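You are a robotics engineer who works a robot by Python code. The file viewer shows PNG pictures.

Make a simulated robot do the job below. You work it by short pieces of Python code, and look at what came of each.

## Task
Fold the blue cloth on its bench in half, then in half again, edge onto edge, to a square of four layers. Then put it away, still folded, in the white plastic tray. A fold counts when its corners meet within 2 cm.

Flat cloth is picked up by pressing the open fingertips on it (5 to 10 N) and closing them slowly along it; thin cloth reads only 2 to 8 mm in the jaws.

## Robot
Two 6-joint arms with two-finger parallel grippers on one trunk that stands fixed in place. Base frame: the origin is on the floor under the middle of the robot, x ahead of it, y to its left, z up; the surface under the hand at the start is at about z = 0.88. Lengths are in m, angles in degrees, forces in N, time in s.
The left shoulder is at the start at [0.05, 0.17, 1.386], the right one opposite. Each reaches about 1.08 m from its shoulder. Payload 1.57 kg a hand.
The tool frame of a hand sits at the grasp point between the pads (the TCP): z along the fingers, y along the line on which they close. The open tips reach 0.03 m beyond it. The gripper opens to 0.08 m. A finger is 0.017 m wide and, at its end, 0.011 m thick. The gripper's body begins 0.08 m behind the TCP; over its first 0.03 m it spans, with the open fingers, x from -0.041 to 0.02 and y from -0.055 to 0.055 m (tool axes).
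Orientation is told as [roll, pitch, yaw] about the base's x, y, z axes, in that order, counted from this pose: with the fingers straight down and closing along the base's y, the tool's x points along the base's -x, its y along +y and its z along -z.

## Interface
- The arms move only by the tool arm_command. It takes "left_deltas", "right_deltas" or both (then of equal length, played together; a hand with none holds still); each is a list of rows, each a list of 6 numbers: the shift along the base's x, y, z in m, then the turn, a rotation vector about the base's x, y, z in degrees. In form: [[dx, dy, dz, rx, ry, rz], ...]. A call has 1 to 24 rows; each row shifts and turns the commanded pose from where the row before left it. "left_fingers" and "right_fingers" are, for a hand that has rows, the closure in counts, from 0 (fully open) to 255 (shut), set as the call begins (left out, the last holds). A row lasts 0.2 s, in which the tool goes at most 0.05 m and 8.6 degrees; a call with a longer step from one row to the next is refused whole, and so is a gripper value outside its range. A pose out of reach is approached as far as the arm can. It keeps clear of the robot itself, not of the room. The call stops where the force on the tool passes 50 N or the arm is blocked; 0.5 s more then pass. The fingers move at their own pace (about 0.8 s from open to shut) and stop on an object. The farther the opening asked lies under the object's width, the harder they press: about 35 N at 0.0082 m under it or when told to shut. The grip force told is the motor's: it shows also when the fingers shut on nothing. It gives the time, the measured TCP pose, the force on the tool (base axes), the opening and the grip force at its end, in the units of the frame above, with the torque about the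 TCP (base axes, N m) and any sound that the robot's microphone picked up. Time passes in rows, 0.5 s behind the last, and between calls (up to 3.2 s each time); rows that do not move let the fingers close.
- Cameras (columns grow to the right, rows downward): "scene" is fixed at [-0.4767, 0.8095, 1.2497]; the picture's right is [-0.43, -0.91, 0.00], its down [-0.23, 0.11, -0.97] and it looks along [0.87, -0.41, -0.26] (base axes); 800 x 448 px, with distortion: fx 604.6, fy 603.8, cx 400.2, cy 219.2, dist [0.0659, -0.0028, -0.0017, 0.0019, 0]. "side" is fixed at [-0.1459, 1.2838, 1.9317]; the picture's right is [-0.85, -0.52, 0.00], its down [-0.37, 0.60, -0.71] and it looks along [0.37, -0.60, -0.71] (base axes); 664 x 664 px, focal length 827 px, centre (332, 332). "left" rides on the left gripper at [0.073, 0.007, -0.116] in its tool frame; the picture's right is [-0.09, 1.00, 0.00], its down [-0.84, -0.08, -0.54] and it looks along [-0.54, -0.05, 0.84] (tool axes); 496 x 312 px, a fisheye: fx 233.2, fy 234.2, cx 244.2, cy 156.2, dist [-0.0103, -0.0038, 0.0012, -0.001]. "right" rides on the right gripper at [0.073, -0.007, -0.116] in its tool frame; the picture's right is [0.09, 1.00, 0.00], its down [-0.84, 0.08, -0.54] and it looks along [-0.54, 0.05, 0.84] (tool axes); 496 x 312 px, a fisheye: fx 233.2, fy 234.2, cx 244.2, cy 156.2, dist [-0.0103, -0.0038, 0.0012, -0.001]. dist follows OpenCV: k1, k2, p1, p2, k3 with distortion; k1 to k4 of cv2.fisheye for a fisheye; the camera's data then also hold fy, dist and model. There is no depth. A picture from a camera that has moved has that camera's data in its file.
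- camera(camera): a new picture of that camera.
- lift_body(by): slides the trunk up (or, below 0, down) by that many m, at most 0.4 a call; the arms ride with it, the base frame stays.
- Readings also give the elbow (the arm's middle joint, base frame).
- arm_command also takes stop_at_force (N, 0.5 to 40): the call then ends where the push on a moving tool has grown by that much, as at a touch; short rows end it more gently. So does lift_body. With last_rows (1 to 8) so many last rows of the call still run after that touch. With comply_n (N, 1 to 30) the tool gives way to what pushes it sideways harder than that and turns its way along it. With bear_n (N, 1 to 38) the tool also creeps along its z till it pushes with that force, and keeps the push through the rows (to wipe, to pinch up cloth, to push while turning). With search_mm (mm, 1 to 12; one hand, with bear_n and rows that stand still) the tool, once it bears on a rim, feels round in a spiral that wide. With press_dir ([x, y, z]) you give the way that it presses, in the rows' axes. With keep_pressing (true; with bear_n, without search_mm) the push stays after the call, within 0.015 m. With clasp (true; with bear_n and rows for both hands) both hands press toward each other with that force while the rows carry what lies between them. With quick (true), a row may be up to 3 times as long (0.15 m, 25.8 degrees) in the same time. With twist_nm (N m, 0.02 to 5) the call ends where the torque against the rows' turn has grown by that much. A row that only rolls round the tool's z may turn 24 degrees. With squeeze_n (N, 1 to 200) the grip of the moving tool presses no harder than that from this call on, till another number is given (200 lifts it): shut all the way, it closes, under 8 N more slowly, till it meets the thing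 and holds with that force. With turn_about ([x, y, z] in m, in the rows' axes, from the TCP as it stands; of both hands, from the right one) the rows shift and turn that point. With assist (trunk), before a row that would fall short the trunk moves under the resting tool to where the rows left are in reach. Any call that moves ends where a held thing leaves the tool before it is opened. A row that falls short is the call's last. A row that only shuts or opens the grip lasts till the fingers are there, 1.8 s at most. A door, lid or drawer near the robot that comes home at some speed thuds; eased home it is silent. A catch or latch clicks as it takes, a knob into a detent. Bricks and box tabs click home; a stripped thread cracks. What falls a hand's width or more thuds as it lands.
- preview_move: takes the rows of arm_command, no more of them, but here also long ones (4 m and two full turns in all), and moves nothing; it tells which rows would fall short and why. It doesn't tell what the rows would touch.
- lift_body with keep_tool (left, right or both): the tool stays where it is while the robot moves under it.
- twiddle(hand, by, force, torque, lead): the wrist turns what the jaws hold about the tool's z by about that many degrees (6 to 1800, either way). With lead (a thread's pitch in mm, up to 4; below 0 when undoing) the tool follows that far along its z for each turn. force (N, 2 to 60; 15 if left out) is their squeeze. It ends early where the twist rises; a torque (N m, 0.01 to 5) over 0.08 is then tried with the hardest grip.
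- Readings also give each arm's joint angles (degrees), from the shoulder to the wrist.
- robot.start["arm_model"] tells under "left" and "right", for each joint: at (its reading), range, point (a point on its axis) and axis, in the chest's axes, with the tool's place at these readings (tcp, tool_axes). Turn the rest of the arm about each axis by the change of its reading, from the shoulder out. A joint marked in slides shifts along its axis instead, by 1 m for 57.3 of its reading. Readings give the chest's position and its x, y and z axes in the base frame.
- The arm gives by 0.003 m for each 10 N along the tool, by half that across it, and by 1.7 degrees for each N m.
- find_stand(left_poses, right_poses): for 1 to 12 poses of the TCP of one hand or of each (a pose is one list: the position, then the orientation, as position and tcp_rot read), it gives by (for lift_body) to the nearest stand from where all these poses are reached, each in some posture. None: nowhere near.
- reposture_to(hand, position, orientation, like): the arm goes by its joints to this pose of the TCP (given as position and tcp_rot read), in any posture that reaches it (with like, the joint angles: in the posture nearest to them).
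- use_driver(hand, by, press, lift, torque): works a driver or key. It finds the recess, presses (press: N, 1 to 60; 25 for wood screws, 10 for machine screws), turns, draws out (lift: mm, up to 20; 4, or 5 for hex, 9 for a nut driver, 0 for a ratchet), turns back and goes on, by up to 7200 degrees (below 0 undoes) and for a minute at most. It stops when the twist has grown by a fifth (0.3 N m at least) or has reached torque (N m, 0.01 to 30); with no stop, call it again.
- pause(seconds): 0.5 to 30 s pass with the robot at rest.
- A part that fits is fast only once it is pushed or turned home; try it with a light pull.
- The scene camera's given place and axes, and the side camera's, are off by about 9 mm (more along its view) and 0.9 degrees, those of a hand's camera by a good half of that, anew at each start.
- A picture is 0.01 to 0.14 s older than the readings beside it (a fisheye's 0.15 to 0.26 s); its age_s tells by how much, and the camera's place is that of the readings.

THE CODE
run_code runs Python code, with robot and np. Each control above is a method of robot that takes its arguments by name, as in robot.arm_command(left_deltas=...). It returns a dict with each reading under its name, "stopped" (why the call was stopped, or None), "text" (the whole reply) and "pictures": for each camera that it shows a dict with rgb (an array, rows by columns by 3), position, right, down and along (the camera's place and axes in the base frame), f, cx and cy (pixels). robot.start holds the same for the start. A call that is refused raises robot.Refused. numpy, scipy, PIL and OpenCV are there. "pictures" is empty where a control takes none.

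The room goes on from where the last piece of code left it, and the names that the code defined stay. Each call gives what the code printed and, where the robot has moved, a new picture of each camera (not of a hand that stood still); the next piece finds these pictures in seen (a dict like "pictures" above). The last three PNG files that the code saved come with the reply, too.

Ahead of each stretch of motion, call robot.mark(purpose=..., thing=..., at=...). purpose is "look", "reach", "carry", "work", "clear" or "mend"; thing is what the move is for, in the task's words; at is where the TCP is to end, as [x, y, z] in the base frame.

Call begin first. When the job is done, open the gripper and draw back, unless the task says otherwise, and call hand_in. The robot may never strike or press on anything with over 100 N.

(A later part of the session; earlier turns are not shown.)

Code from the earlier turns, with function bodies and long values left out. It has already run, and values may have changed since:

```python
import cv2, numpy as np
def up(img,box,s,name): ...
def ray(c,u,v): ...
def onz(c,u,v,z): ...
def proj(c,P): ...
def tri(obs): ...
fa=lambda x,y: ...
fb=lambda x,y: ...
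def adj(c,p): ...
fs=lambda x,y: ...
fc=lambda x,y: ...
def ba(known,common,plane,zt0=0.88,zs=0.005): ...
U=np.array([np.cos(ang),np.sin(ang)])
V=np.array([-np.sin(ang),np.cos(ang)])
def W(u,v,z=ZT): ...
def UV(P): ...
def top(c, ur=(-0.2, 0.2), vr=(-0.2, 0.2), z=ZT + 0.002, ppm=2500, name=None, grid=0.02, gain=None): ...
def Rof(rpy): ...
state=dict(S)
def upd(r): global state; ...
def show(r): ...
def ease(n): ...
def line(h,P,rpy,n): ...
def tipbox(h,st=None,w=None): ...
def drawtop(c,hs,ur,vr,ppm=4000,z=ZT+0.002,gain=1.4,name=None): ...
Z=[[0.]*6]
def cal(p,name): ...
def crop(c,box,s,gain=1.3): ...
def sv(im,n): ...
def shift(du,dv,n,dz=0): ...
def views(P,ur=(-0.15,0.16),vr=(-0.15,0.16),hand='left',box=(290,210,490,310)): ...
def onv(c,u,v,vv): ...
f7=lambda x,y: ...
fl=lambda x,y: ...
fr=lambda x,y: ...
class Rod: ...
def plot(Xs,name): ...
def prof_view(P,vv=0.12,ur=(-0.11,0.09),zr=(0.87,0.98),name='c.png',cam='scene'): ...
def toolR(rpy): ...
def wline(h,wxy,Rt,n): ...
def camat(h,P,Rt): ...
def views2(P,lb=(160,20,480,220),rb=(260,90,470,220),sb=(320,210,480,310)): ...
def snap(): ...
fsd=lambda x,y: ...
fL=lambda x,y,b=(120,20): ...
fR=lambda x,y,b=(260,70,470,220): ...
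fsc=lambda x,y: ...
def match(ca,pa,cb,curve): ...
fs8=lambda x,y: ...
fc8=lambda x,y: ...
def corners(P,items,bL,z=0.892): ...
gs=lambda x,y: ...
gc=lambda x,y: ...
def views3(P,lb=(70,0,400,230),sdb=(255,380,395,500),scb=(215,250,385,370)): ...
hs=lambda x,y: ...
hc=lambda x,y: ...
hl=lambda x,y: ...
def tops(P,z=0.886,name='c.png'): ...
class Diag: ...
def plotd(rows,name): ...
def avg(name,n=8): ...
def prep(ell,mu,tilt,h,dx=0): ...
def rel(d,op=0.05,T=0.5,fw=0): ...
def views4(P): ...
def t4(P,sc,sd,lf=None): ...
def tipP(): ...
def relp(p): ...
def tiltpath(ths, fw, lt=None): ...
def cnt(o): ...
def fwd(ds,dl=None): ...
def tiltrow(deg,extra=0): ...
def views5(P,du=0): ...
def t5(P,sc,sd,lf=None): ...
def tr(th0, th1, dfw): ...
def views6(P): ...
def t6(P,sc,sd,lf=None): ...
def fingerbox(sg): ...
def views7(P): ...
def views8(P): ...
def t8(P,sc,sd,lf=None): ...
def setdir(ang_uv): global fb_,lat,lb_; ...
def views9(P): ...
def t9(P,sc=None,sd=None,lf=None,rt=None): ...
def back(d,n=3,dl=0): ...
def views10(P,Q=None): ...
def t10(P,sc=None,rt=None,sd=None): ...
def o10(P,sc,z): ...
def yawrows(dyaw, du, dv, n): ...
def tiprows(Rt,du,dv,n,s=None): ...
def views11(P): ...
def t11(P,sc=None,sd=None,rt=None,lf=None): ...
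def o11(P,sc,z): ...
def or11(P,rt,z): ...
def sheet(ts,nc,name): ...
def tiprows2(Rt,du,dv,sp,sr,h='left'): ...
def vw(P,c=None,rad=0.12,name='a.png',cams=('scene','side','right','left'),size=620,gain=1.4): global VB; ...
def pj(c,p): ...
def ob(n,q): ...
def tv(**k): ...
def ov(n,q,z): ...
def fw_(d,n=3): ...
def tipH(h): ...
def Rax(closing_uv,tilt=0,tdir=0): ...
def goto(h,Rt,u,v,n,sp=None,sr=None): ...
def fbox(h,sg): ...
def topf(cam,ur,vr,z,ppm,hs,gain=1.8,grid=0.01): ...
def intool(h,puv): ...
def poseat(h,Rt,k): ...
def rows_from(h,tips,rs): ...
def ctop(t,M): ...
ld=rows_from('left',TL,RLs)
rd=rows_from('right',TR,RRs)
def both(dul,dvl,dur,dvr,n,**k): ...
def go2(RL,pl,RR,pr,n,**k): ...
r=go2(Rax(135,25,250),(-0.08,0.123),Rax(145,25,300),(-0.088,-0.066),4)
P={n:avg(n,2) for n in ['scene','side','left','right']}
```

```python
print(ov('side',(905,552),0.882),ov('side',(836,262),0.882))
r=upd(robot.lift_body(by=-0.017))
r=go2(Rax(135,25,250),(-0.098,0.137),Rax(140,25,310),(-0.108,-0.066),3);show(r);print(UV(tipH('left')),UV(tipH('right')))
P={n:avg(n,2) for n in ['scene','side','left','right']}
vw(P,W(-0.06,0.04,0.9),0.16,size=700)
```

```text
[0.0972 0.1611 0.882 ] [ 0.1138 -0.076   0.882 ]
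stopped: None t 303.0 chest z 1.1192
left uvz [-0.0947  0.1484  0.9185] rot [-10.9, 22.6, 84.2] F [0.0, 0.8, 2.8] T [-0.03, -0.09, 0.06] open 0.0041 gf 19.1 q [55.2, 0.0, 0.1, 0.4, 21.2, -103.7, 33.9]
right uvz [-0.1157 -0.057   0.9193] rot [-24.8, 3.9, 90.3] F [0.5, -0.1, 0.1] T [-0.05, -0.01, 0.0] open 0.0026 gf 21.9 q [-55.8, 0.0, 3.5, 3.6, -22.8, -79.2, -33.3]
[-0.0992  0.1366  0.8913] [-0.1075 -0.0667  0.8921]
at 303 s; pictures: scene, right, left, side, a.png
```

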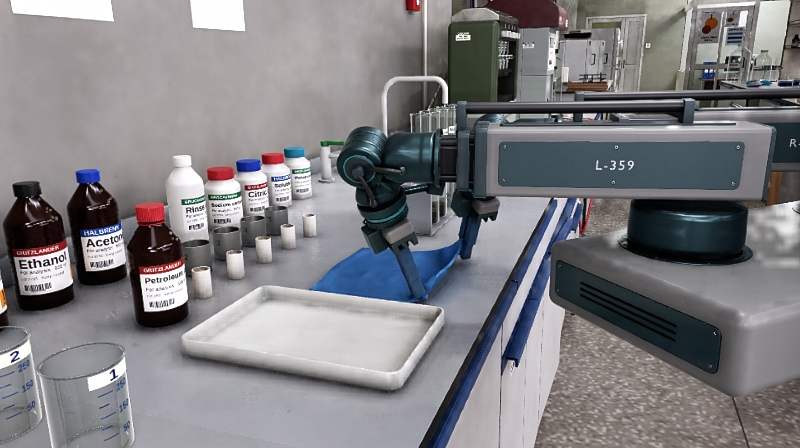

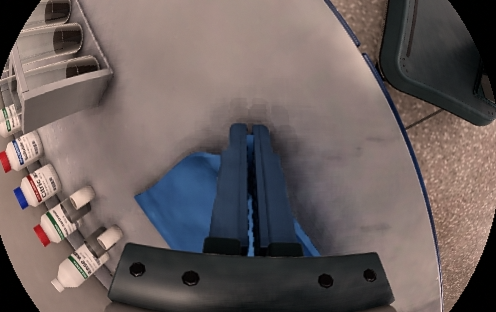

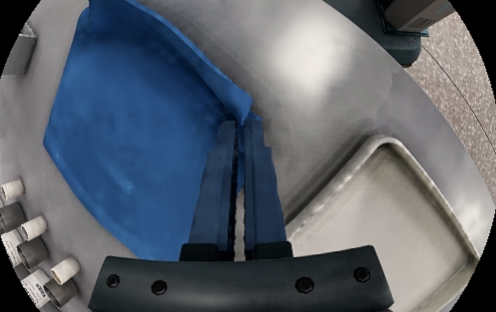

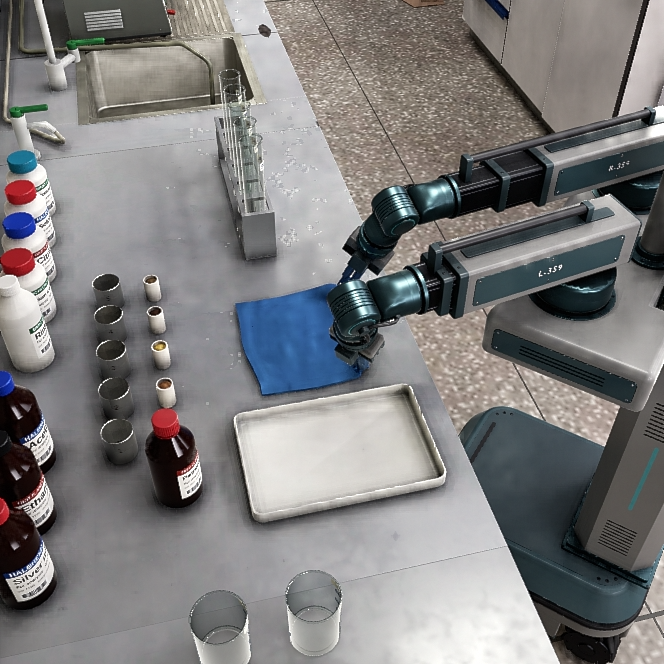

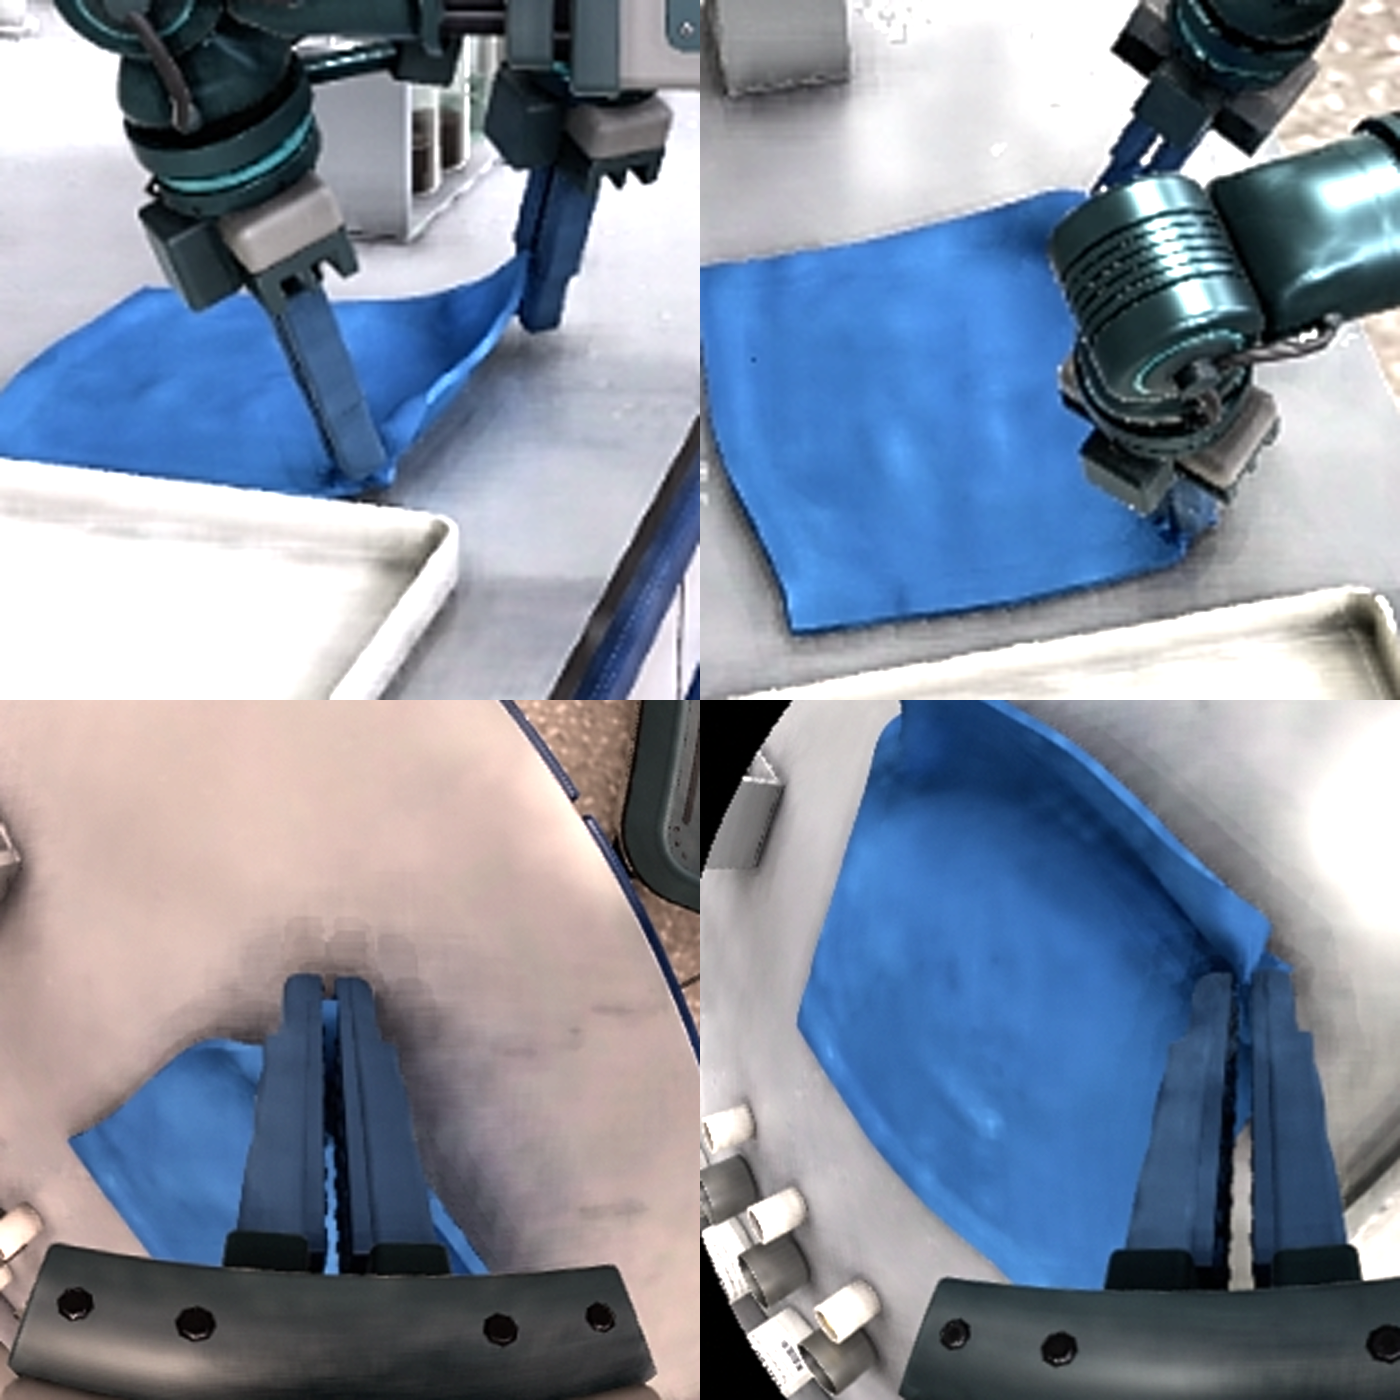

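```python
r=upd(robot.lift_body(by=0.008))
k=np.array([0,0.1,0.3,0.35,0.25])
ld=[[float(x) for x in [*((-0.001*U+0.013*V)*a),0,0,0,0]] for a in k];rd=[[float(x) for x in [*((-0.026*U+0.004*V)*a),0,0,0,0]] for a in k]
r=upd(robot.arm_command(left_deltas=ld,right_deltas=rd,left_fingers=cnt(0.045),right_fingers=cnt(0.04)));show(r);print(UV(tipH('left')),UV(tipH('right')))
P={n:avg(n,2) for n in ['scene','side','left','right']}
vw(P,W(-0.08,0.04,0.9),0.16,size=700)
```

```text
stopped: None t 306.0 chest z 1.1277
left uvz [-0.095   0.1607  0.9272] rot [-11.2, 22.4, 83.8] F [0.4, -0.3, 0.5] T [-0.01, 0.03, 0.03] open 0.0444 gf 0.2 q [56.8, 0.0, 0.2, 0.4, 20.6, -104.1, 31.8]
right uvz [-0.1427 -0.055   0.9287] rot [-24.7, 4.0, 90.5] F [0.1, 0.3, 1.0] T [0.02, 0.03, 0.02] open 0.0395 gf 0.0 q [-56.9, 0.0, 2.9, 2.9, -23.0, -79.7, -32.4]
[-0.0993  0.1488  0.9   ] [-0.1345 -0.0646  0.9015]
at 306 s; pictures: scene, right, left, side, a.png
```

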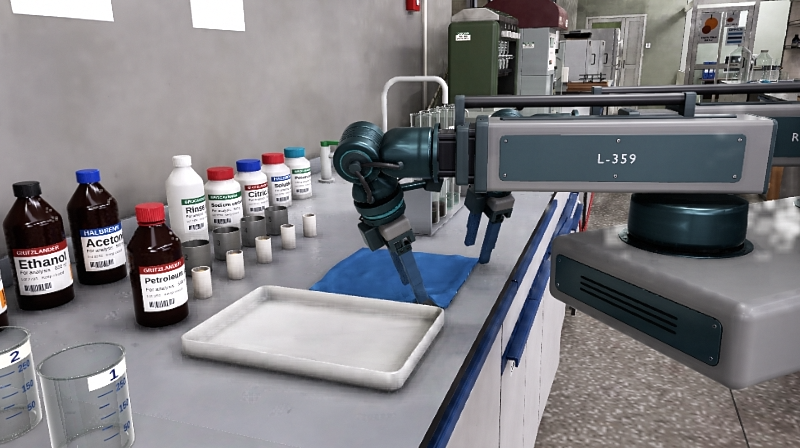

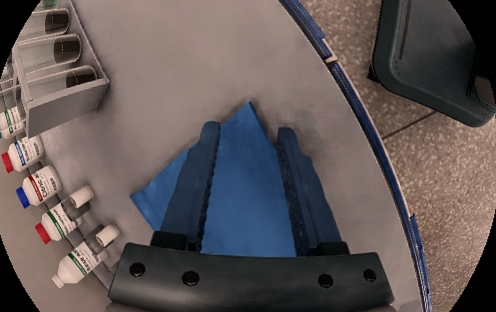

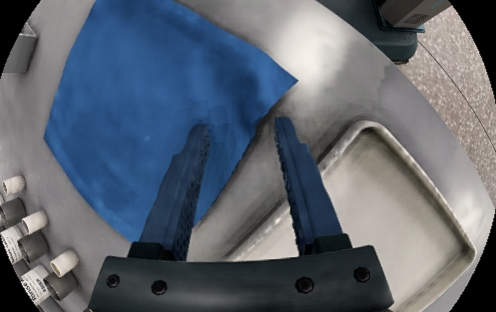

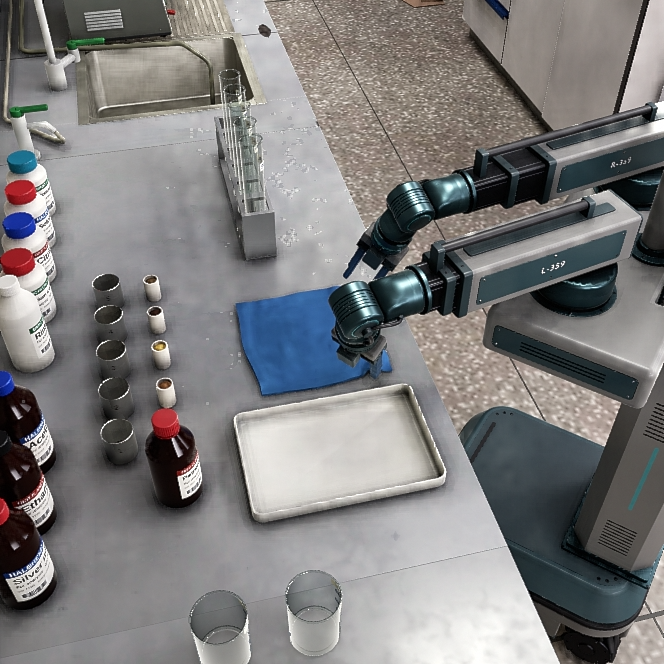

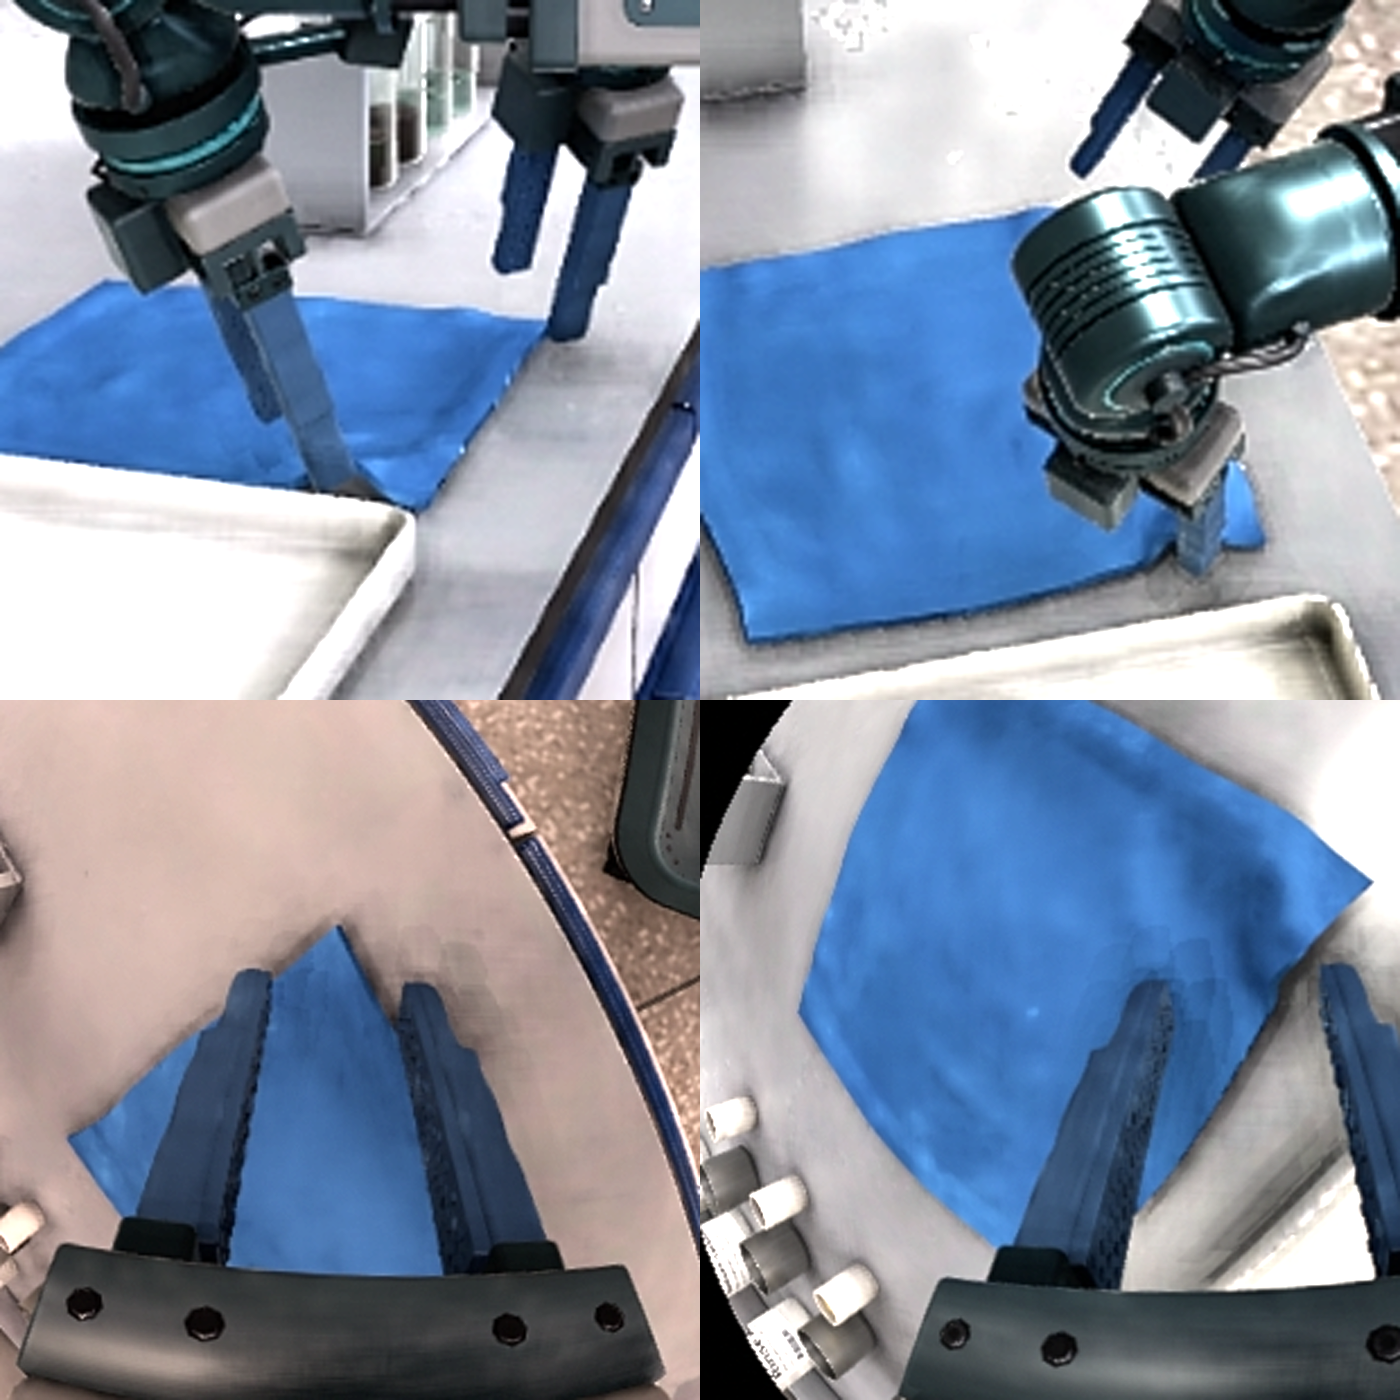

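```python
print('c1',tv(scene=(420,510),side=(1265,547),left=(1372,882)))
print('c2',tv(scene=(552,322),right=(341,926)),ov('right',(341,926),0.882))
print('c3',tv(scene=(107,281),left=(801,1012),right=(69,1137)))
print('c4',ov('side',(746,641),0.882))
P={n:avg(n,8) for n in ['scene','side','left','right']}
a=top(cal(P,'side'),(-0.19,0.13),(-0.12,0.2),z=0.882,ppm=2800,gain=1.4);b=top(P['left'],(-0.19,0.13),(-0.12,0.2),z=0.882,ppm=2800,gain=1.6)
sv(np.hstack([a,b]),'b.png')
sv(top(cal(P,'scene'),(-0.19,0.13),(-0.12,0.2),z=0.882,ppm=2800,gain=1.4),'c.png')
```

```text
c1 (array([-0.1532,  0.1516,  0.8785]), [0.0019, 0.0025, 0.0017])
c2 (array([-0.1402, -0.0779,  0.8841]), [0.001, 0.001]) [-0.1403 -0.078   0.882 ]
c3 (array([ 0.0949, -0.06  ,  0.8845]), [0.0014, 0.0042, 0.003])
c4 [0.0762 0.1731 0.882 ]
at 306 s; pictures: b.png, c.png
```

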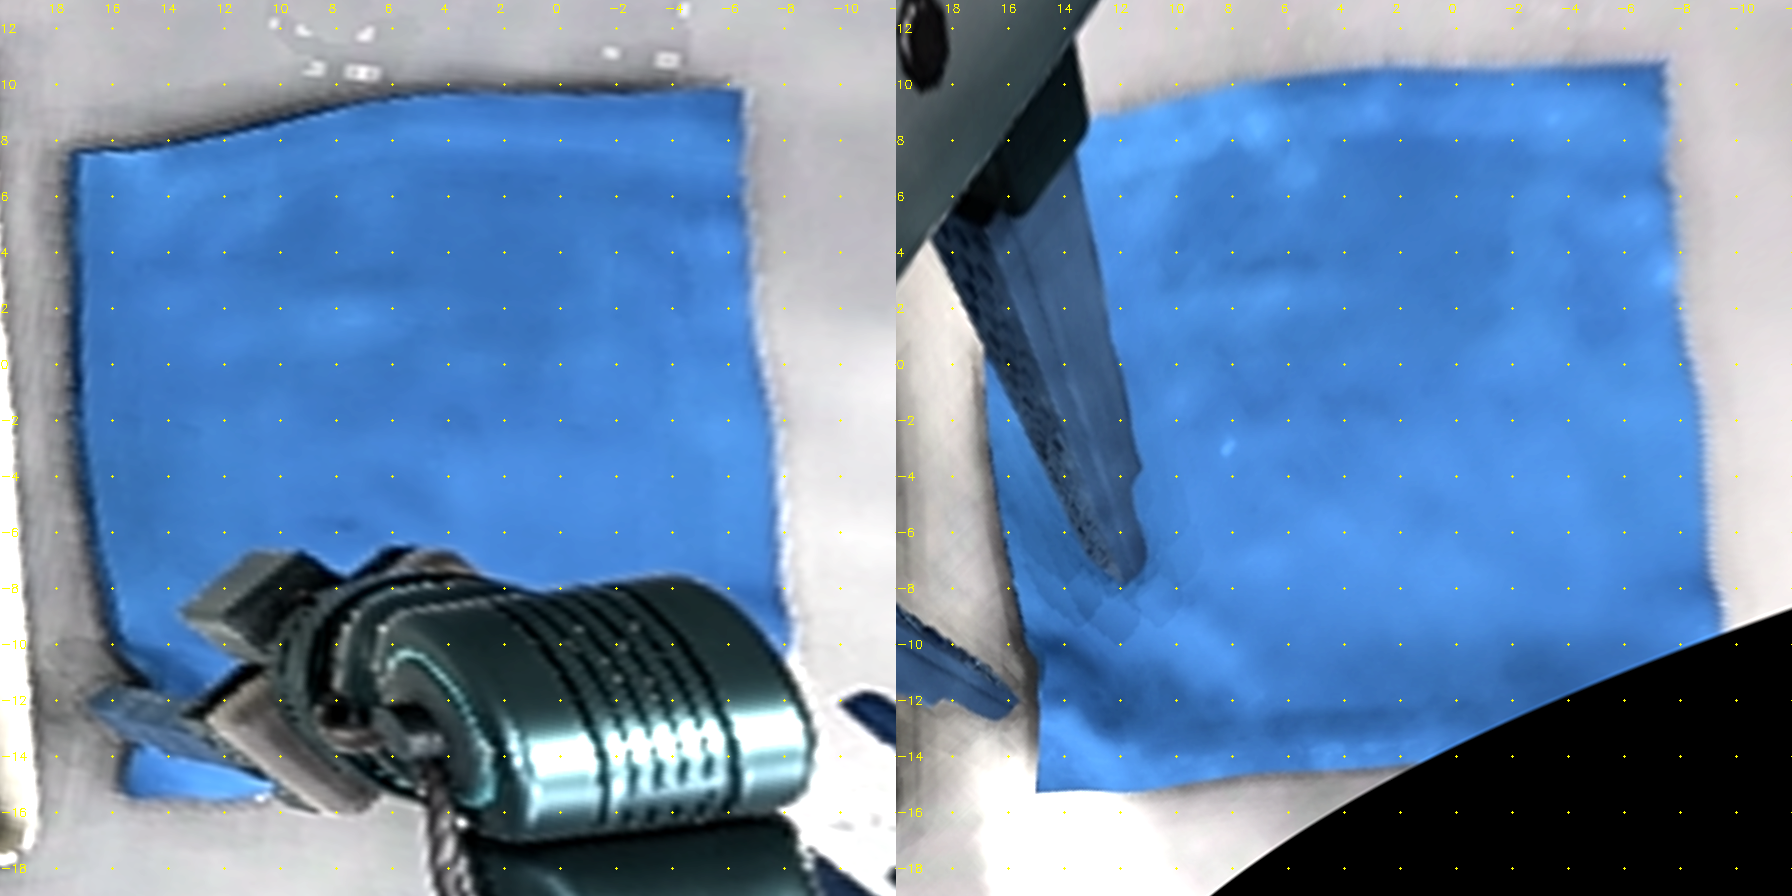

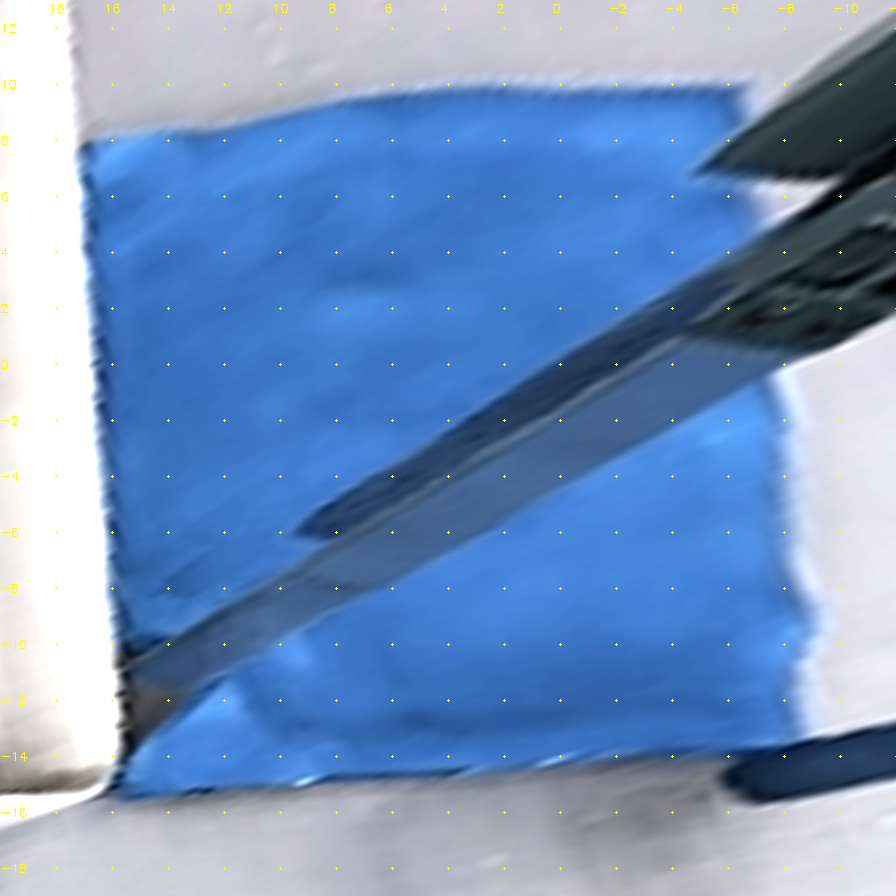

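```python
P={n:avg(n,6) for n in('scene','side','left','right')}
show(state)
print(UV(tipH('left')),UV(tipH('right')))
a=topf(cal(P,'side'),(-0.22,0.16),(-0.14,0.24),0.882,2400,['left','right'],gain=1.3,grid=0.02)
sv(a,'a.png')
sv(np.hstack([crop(P['left'],(0,0,496,312),1.8),crop(P['right'],(0,0,496,312),1.8)]),'b.png')
sv(np.hstack([cv2.resize(P['scene']['rgb'],(1186,664)),P['side']['rgb']]),'c.png')
```

```text
stopped: None t 306.0 chest z 1.1277
left uvz [-0.095   0.1607  0.9272] rot [-11.2, 22.4, 83.8] F [0.4, -0.3, 0.5] T [-0.01, 0.03, 0.03] open 0.0444 gf 0.2 q [56.8, 0.0, 0.2, 0.4, 20.6, -104.1, 31.8]
right uvz [-0.1427 -0.055   0.9287] rot [-24.7, 4.0, 90.5] F [0.1, 0.3, 1.0] T [0.02, 0.03, 0.02] open 0.0395 gf 0.0 q [-56.9, 0.0, 2.9, 2.9, -23.0, -79.7, -32.4]
[-0.0993  0.1488  0.9   ] [-0.1345 -0.0646  0.9015]
at 306 s; pictures: a.png, b.png, c.png
```

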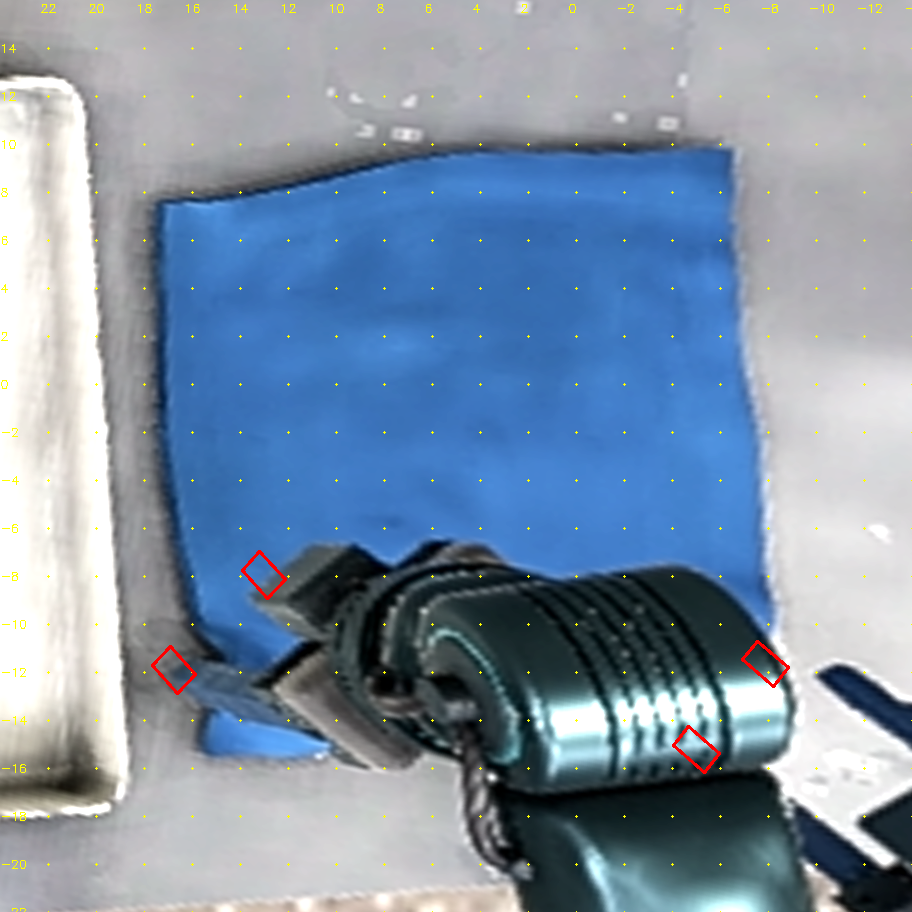

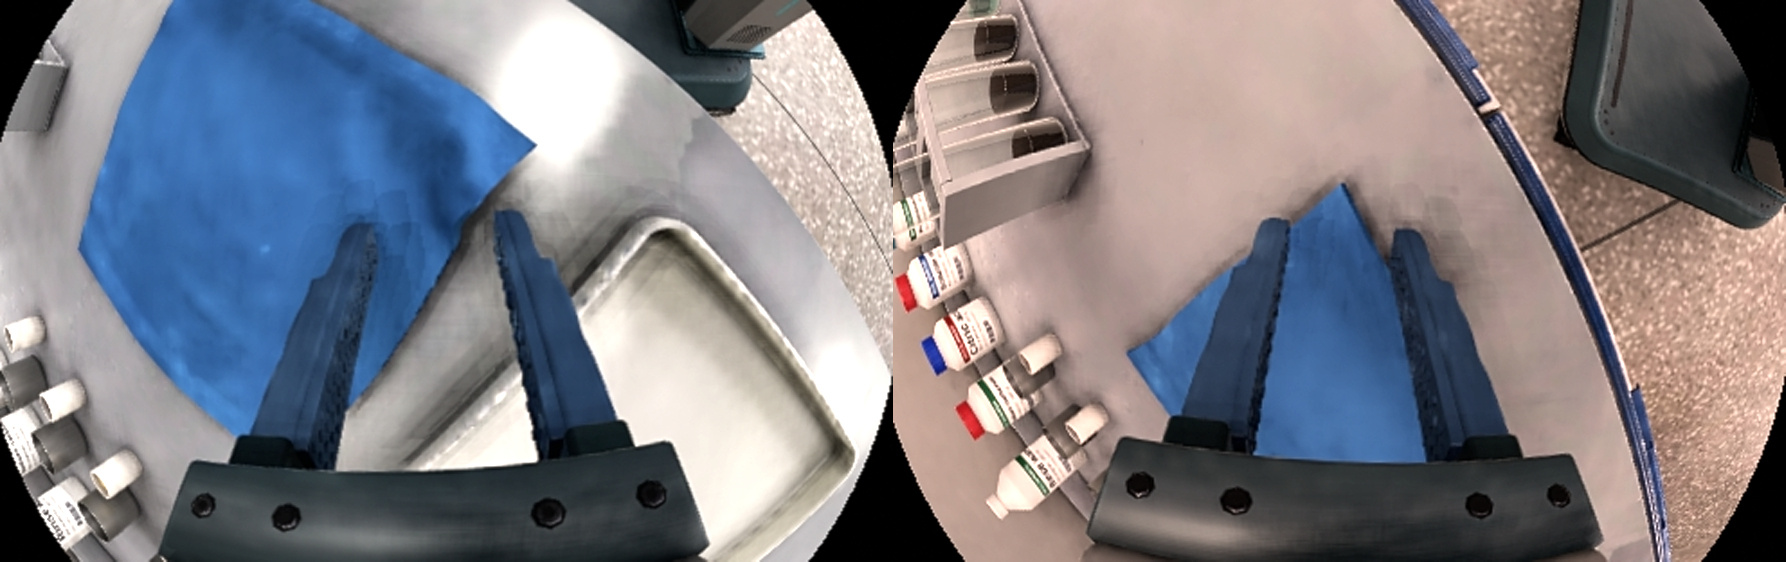

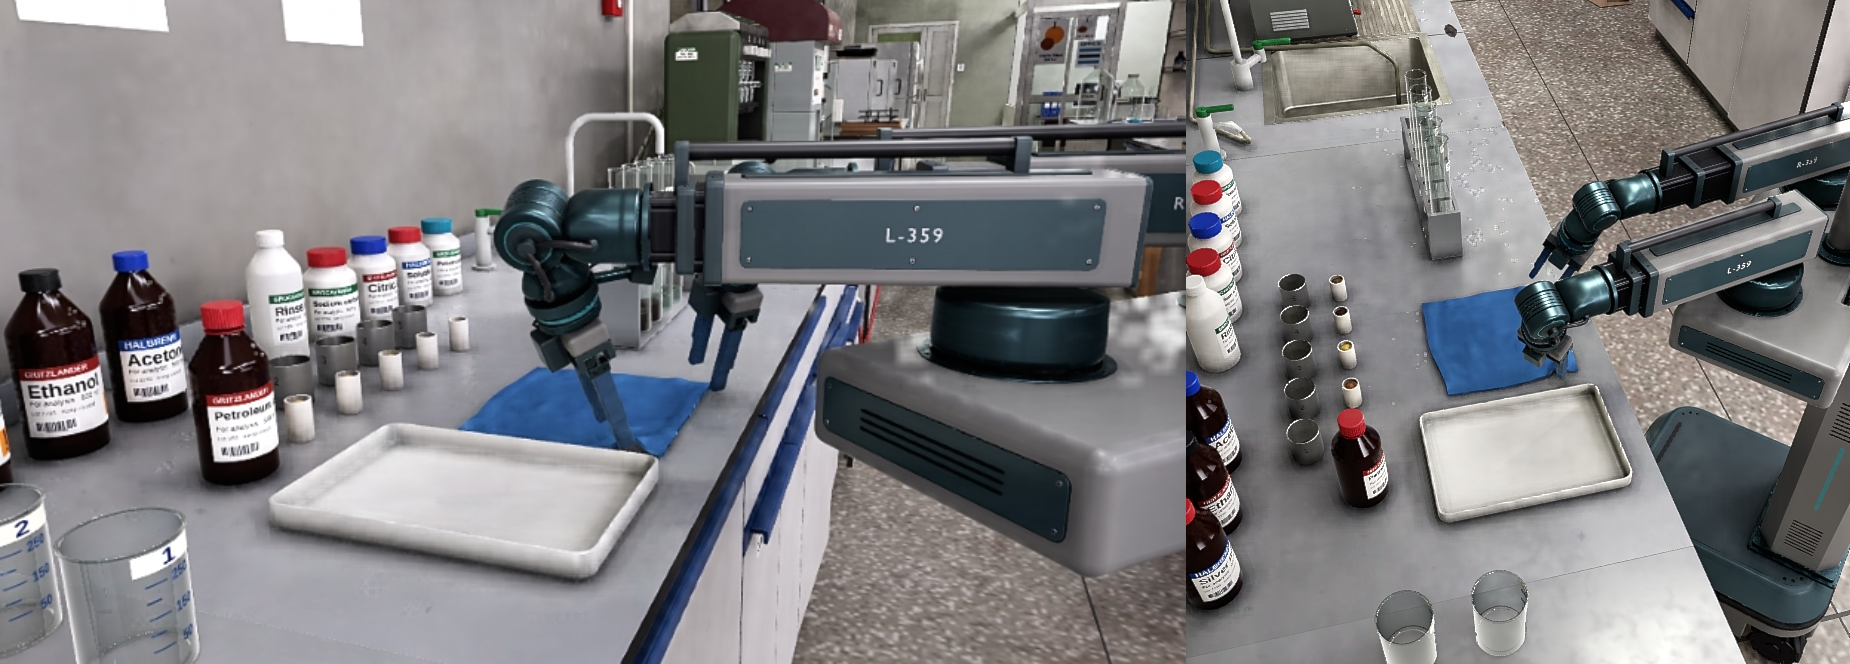

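```python
PL=(-0.038,0.125);PR=(-0.022,-0.035)
ld,_=goto('left',Rax(5),*PL,22);rd,_=goto('right',Rax(185),*PR,22)
print(robot.preview_move(left_deltas=ld,right_deltas=rd)['text'])
robot.mark(purpose="reach",thing="blue cloth",at=[float(x) for x in W(*PL,0.912)])
r=upd(robot.lift_body(by=0.025))
r=go2(Rax(5),PL,Rax(185),PR,22,left_fingers=cnt(0.042),right_fingers=cnt(0.042))
show(r);print(UV(tipH('left')),UV(tipH('right')))
P={n:avg(n,4) for n in('scene','side','left','right')}
sv(np.hstack([topf(P['left'],(-0.2,0.14),(-0.12,0.22),0.882,2400,['left','right'],gain=1.3,grid=0.02),topf(P['right'],(-0.2,0.14),(-0.12,0.22),0.882,2400,['left','right'],gain=1.3,grid=0.02)]),'a.png')
```

```text
every row is in reach
stopped: None t 312.2 chest z 1.1516
left uvz [-0.0384  0.1252  0.9329] rot [-0.1, 0.2, -43.4] F [-1.0, -0.4, -0.6] T [-0.04, -0.01, 0.03] open 0.0426 gf 0.0 q [39.5, 0.0, 0.5, 0.7, -0.2, -90.1, -82.9]
right uvz [-0.0233 -0.0356  0.9312] rot [0.3, -0.3, 136.0] F [0.7, -0.6, 0.4] T [0.01, 0.02, 0.03] open 0.0419 gf 0.0 q [-48.3, 0.0, 7.6, 7.6, 0.3, -90.2, -87.7]
[-0.0385  0.1253  0.9029] [-0.0234 -0.0355  0.9012]
at 312 s; pictures: scene, right, left, side, a.png
```

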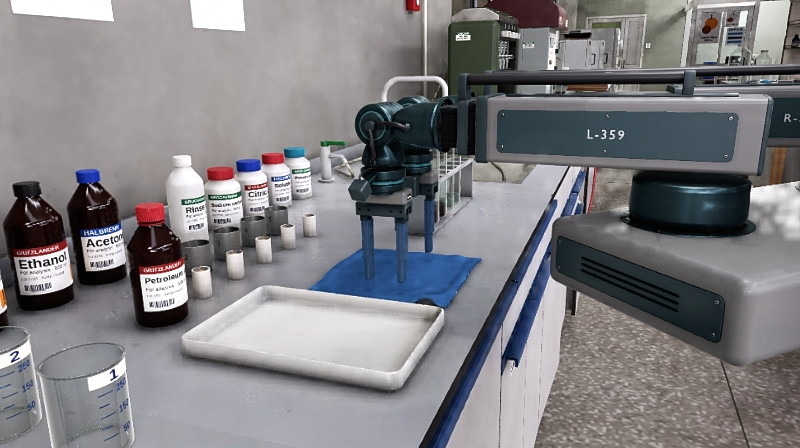

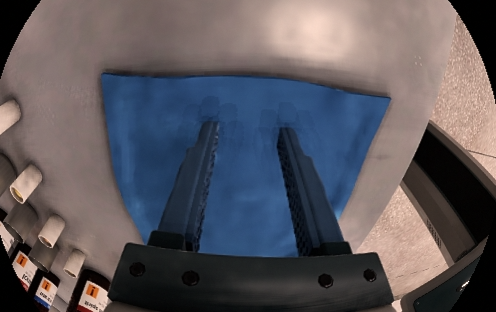

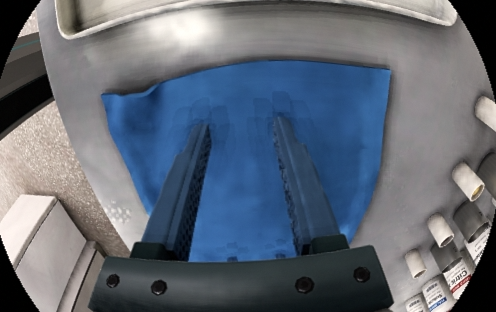

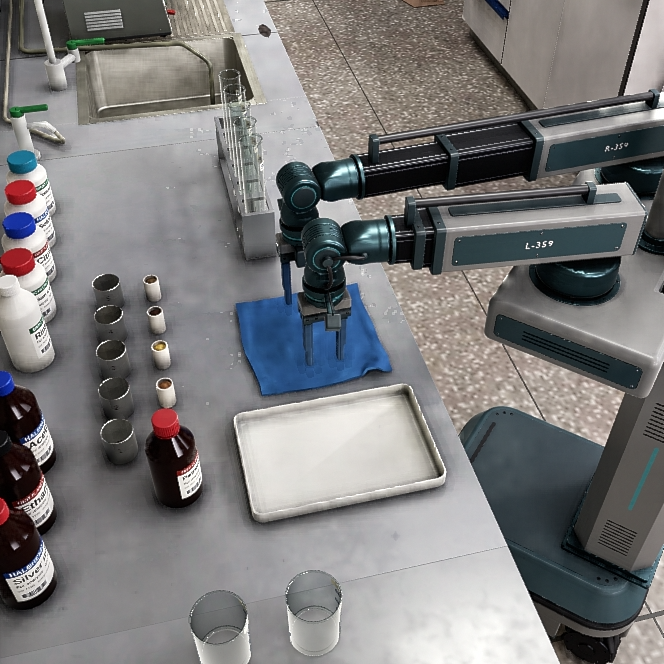

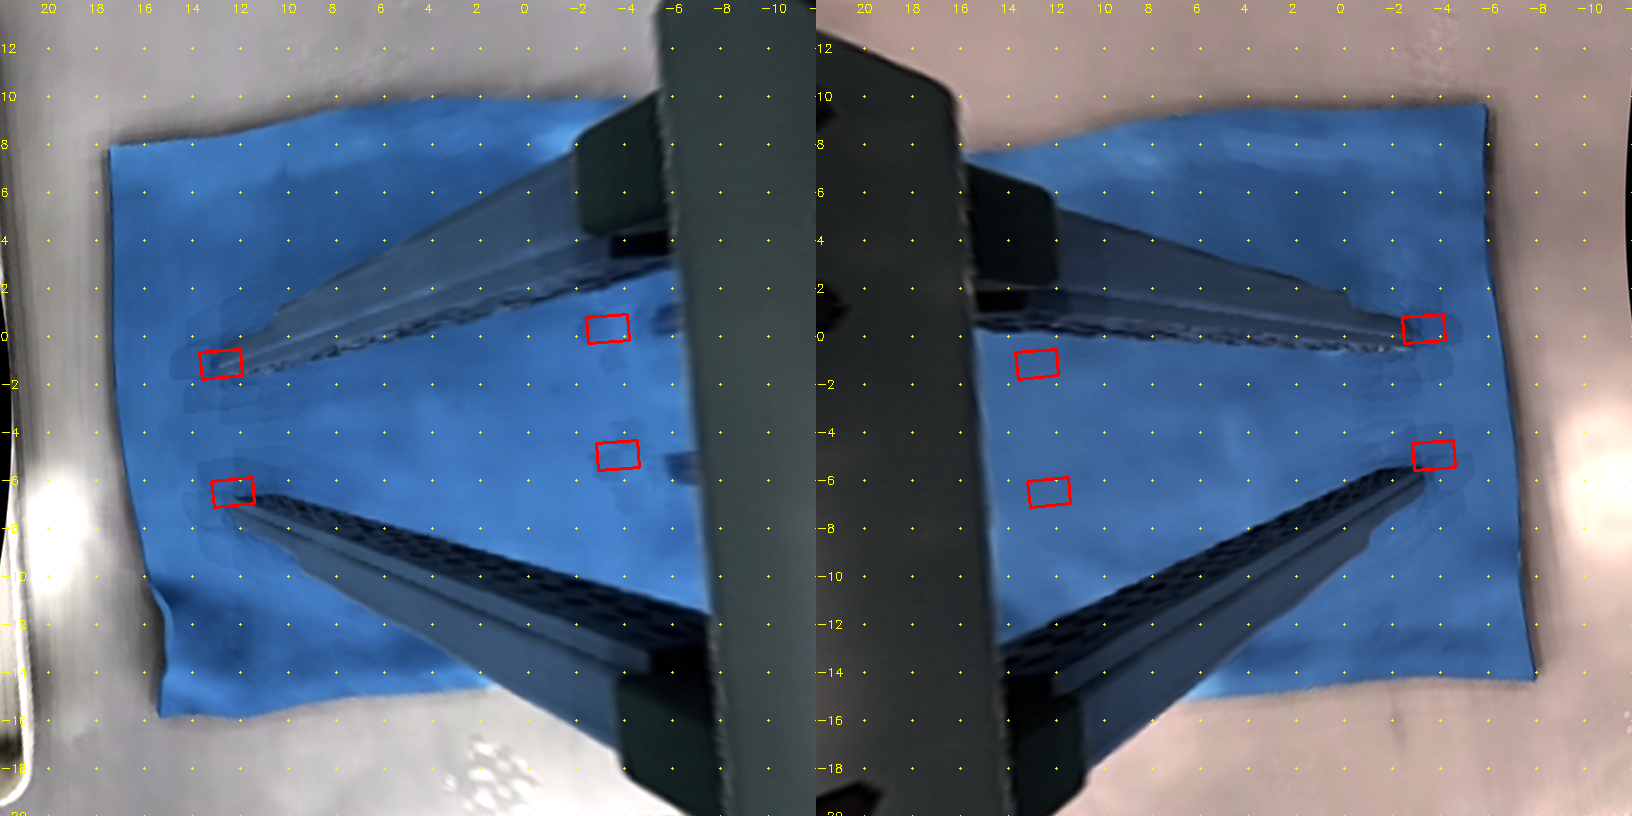

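```python
r=upd(robot.lift_body(by=-0.025,stop_at_force=5))
show(r);print(UV(tipH('left')),UV(tipH('right')))
print(r['text'])
```

```text
stopped: the force on the tool changed by as much as was asked; the commanded pose is now the measured one t 314.2 chest z 1.1338
left uvz [-0.038   0.1261  0.9138] rot [0.0, 0.1, -43.4] F [-0.1, -0.1, 3.8] T [0.01, -0.03, 0.01] open 0.0426 gf 0.1 q [39.5, 0.0, 0.5, 0.7, -0.2, -90.0, -82.9]
right uvz [-0.0235 -0.0361  0.9141] rot [0.2, -0.2, 136.0] F [0.3, 1.0, 4.6] T [0.02, -0.01, 0.0] open 0.0418 gf 0.0 q [-48.3, 0.0, 7.6, 7.6, 0.3, -90.1, -87.7]
[-0.038   0.1261  0.8838] [-0.0236 -0.036   0.8841]
time_s: 314.2
left_position: [0.3745, 0.44, 0.9138]
left_tcp_rot: [0.0, 0.1, -43.4]
left_contact_force: [-0.1, -0.1, 3.8]
left_wrist_torque: [0.01, -0.03, 0.01]
left_opening: 0.0426
left_finger_force: 0.1
left_joint angles: [39.5, 0.0, 0.5, 0.7, -0.2, -90.0, -82.9]
left_elbow: [0.299, 0.3764, 1.1346]
right_position: [0.4926, 0.328, 0.9141]
right_tcp_rot: [0.2, -0.2, 136.0]
right_contact_force: [0.3, 1.0, 4.6]
right_wrist_torque: [0.02, -0.01, 0.0]
right_opening: 0.0418
right_finger_force: 0.0
right_joint angles: [-48.3, 0.0, 7.6, 7.6, 0.3, -90.1, -87.7]
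right_elbow: [0.4283, 0.2536, 1.1347]
trunk travel left (down, up): [-0.64, 0.33]
chest position: [0.0014, 0.001, 1.1338]
chest axes: [[1.0, 0.0, -0.0004], [0.0, 1.0, -0.0008], [0.0004, 0.0008, 1.0]]
stopped: the force on the tool changed by as much as was asked; the commanded pose is now the measured one
at 314 s; pictures: scene, right, left, side
```

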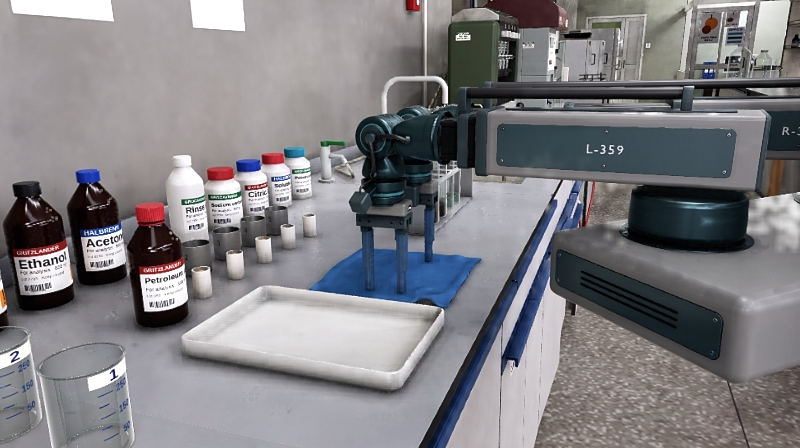

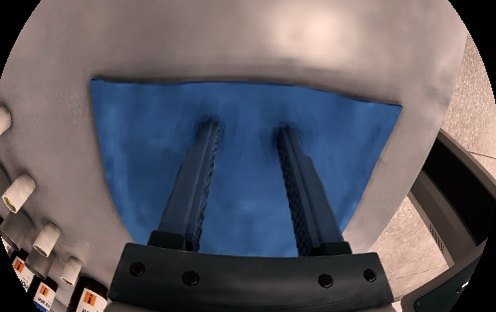

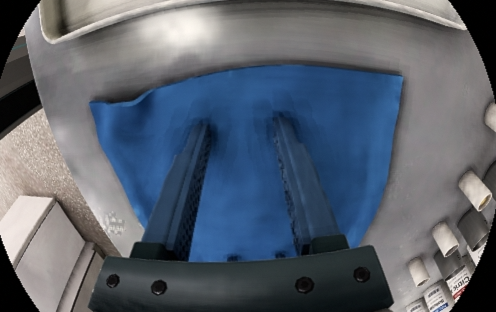

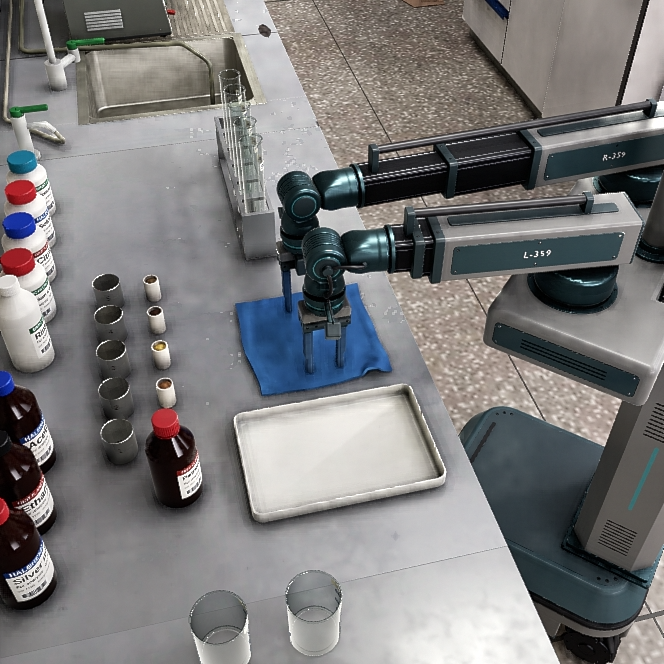

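```python
robot.mark(purpose="work",thing="blue cloth",at=[float(x) for x in W(*PL,0.914)])
r=upd(robot.arm_command(left_deltas=Z*5,right_deltas=Z*5,left_fingers=255,right_fingers=255,squeeze_n=7))
show(r)
P={n:avg(n,4) for n in('left','right')}
sv(np.hstack([topf(P['left'],(-0.2,0.14),(-0.12,0.22),0.882,2400,['left','right'],gain=1.3,grid=0.02),topf(P['right'],(-0.2,0.14),(-0.12,0.22),0.882,2400,['left','right'],gain=1.3,grid=0.02)]),'a.png')
```

```text
stopped: None t 317.7 chest z 1.134
left uvz [-0.038   0.1258  0.9139] rot [-0.2, 0.1, -43.4] F [-0.2, 0.6, 4.2] T [-0.01, 0.01, 0.01] open 0.0084 gf 5.9 q [39.5, 0.0, 0.5, 0.7, -0.1, -90.1, -82.9]
right uvz [-0.0239 -0.0363  0.9142] rot [-0.1, -0.3, 136.0] F [-0.2, -0.4, 4.1] T [-0.02, -0.01, 0.0] open 0.007 gf 17.9 q [-48.3, 0.0, 7.6, 7.6, 0.3, -89.9, -87.7]
at 318 s; pictures: scene, right, left, side, a.png
```

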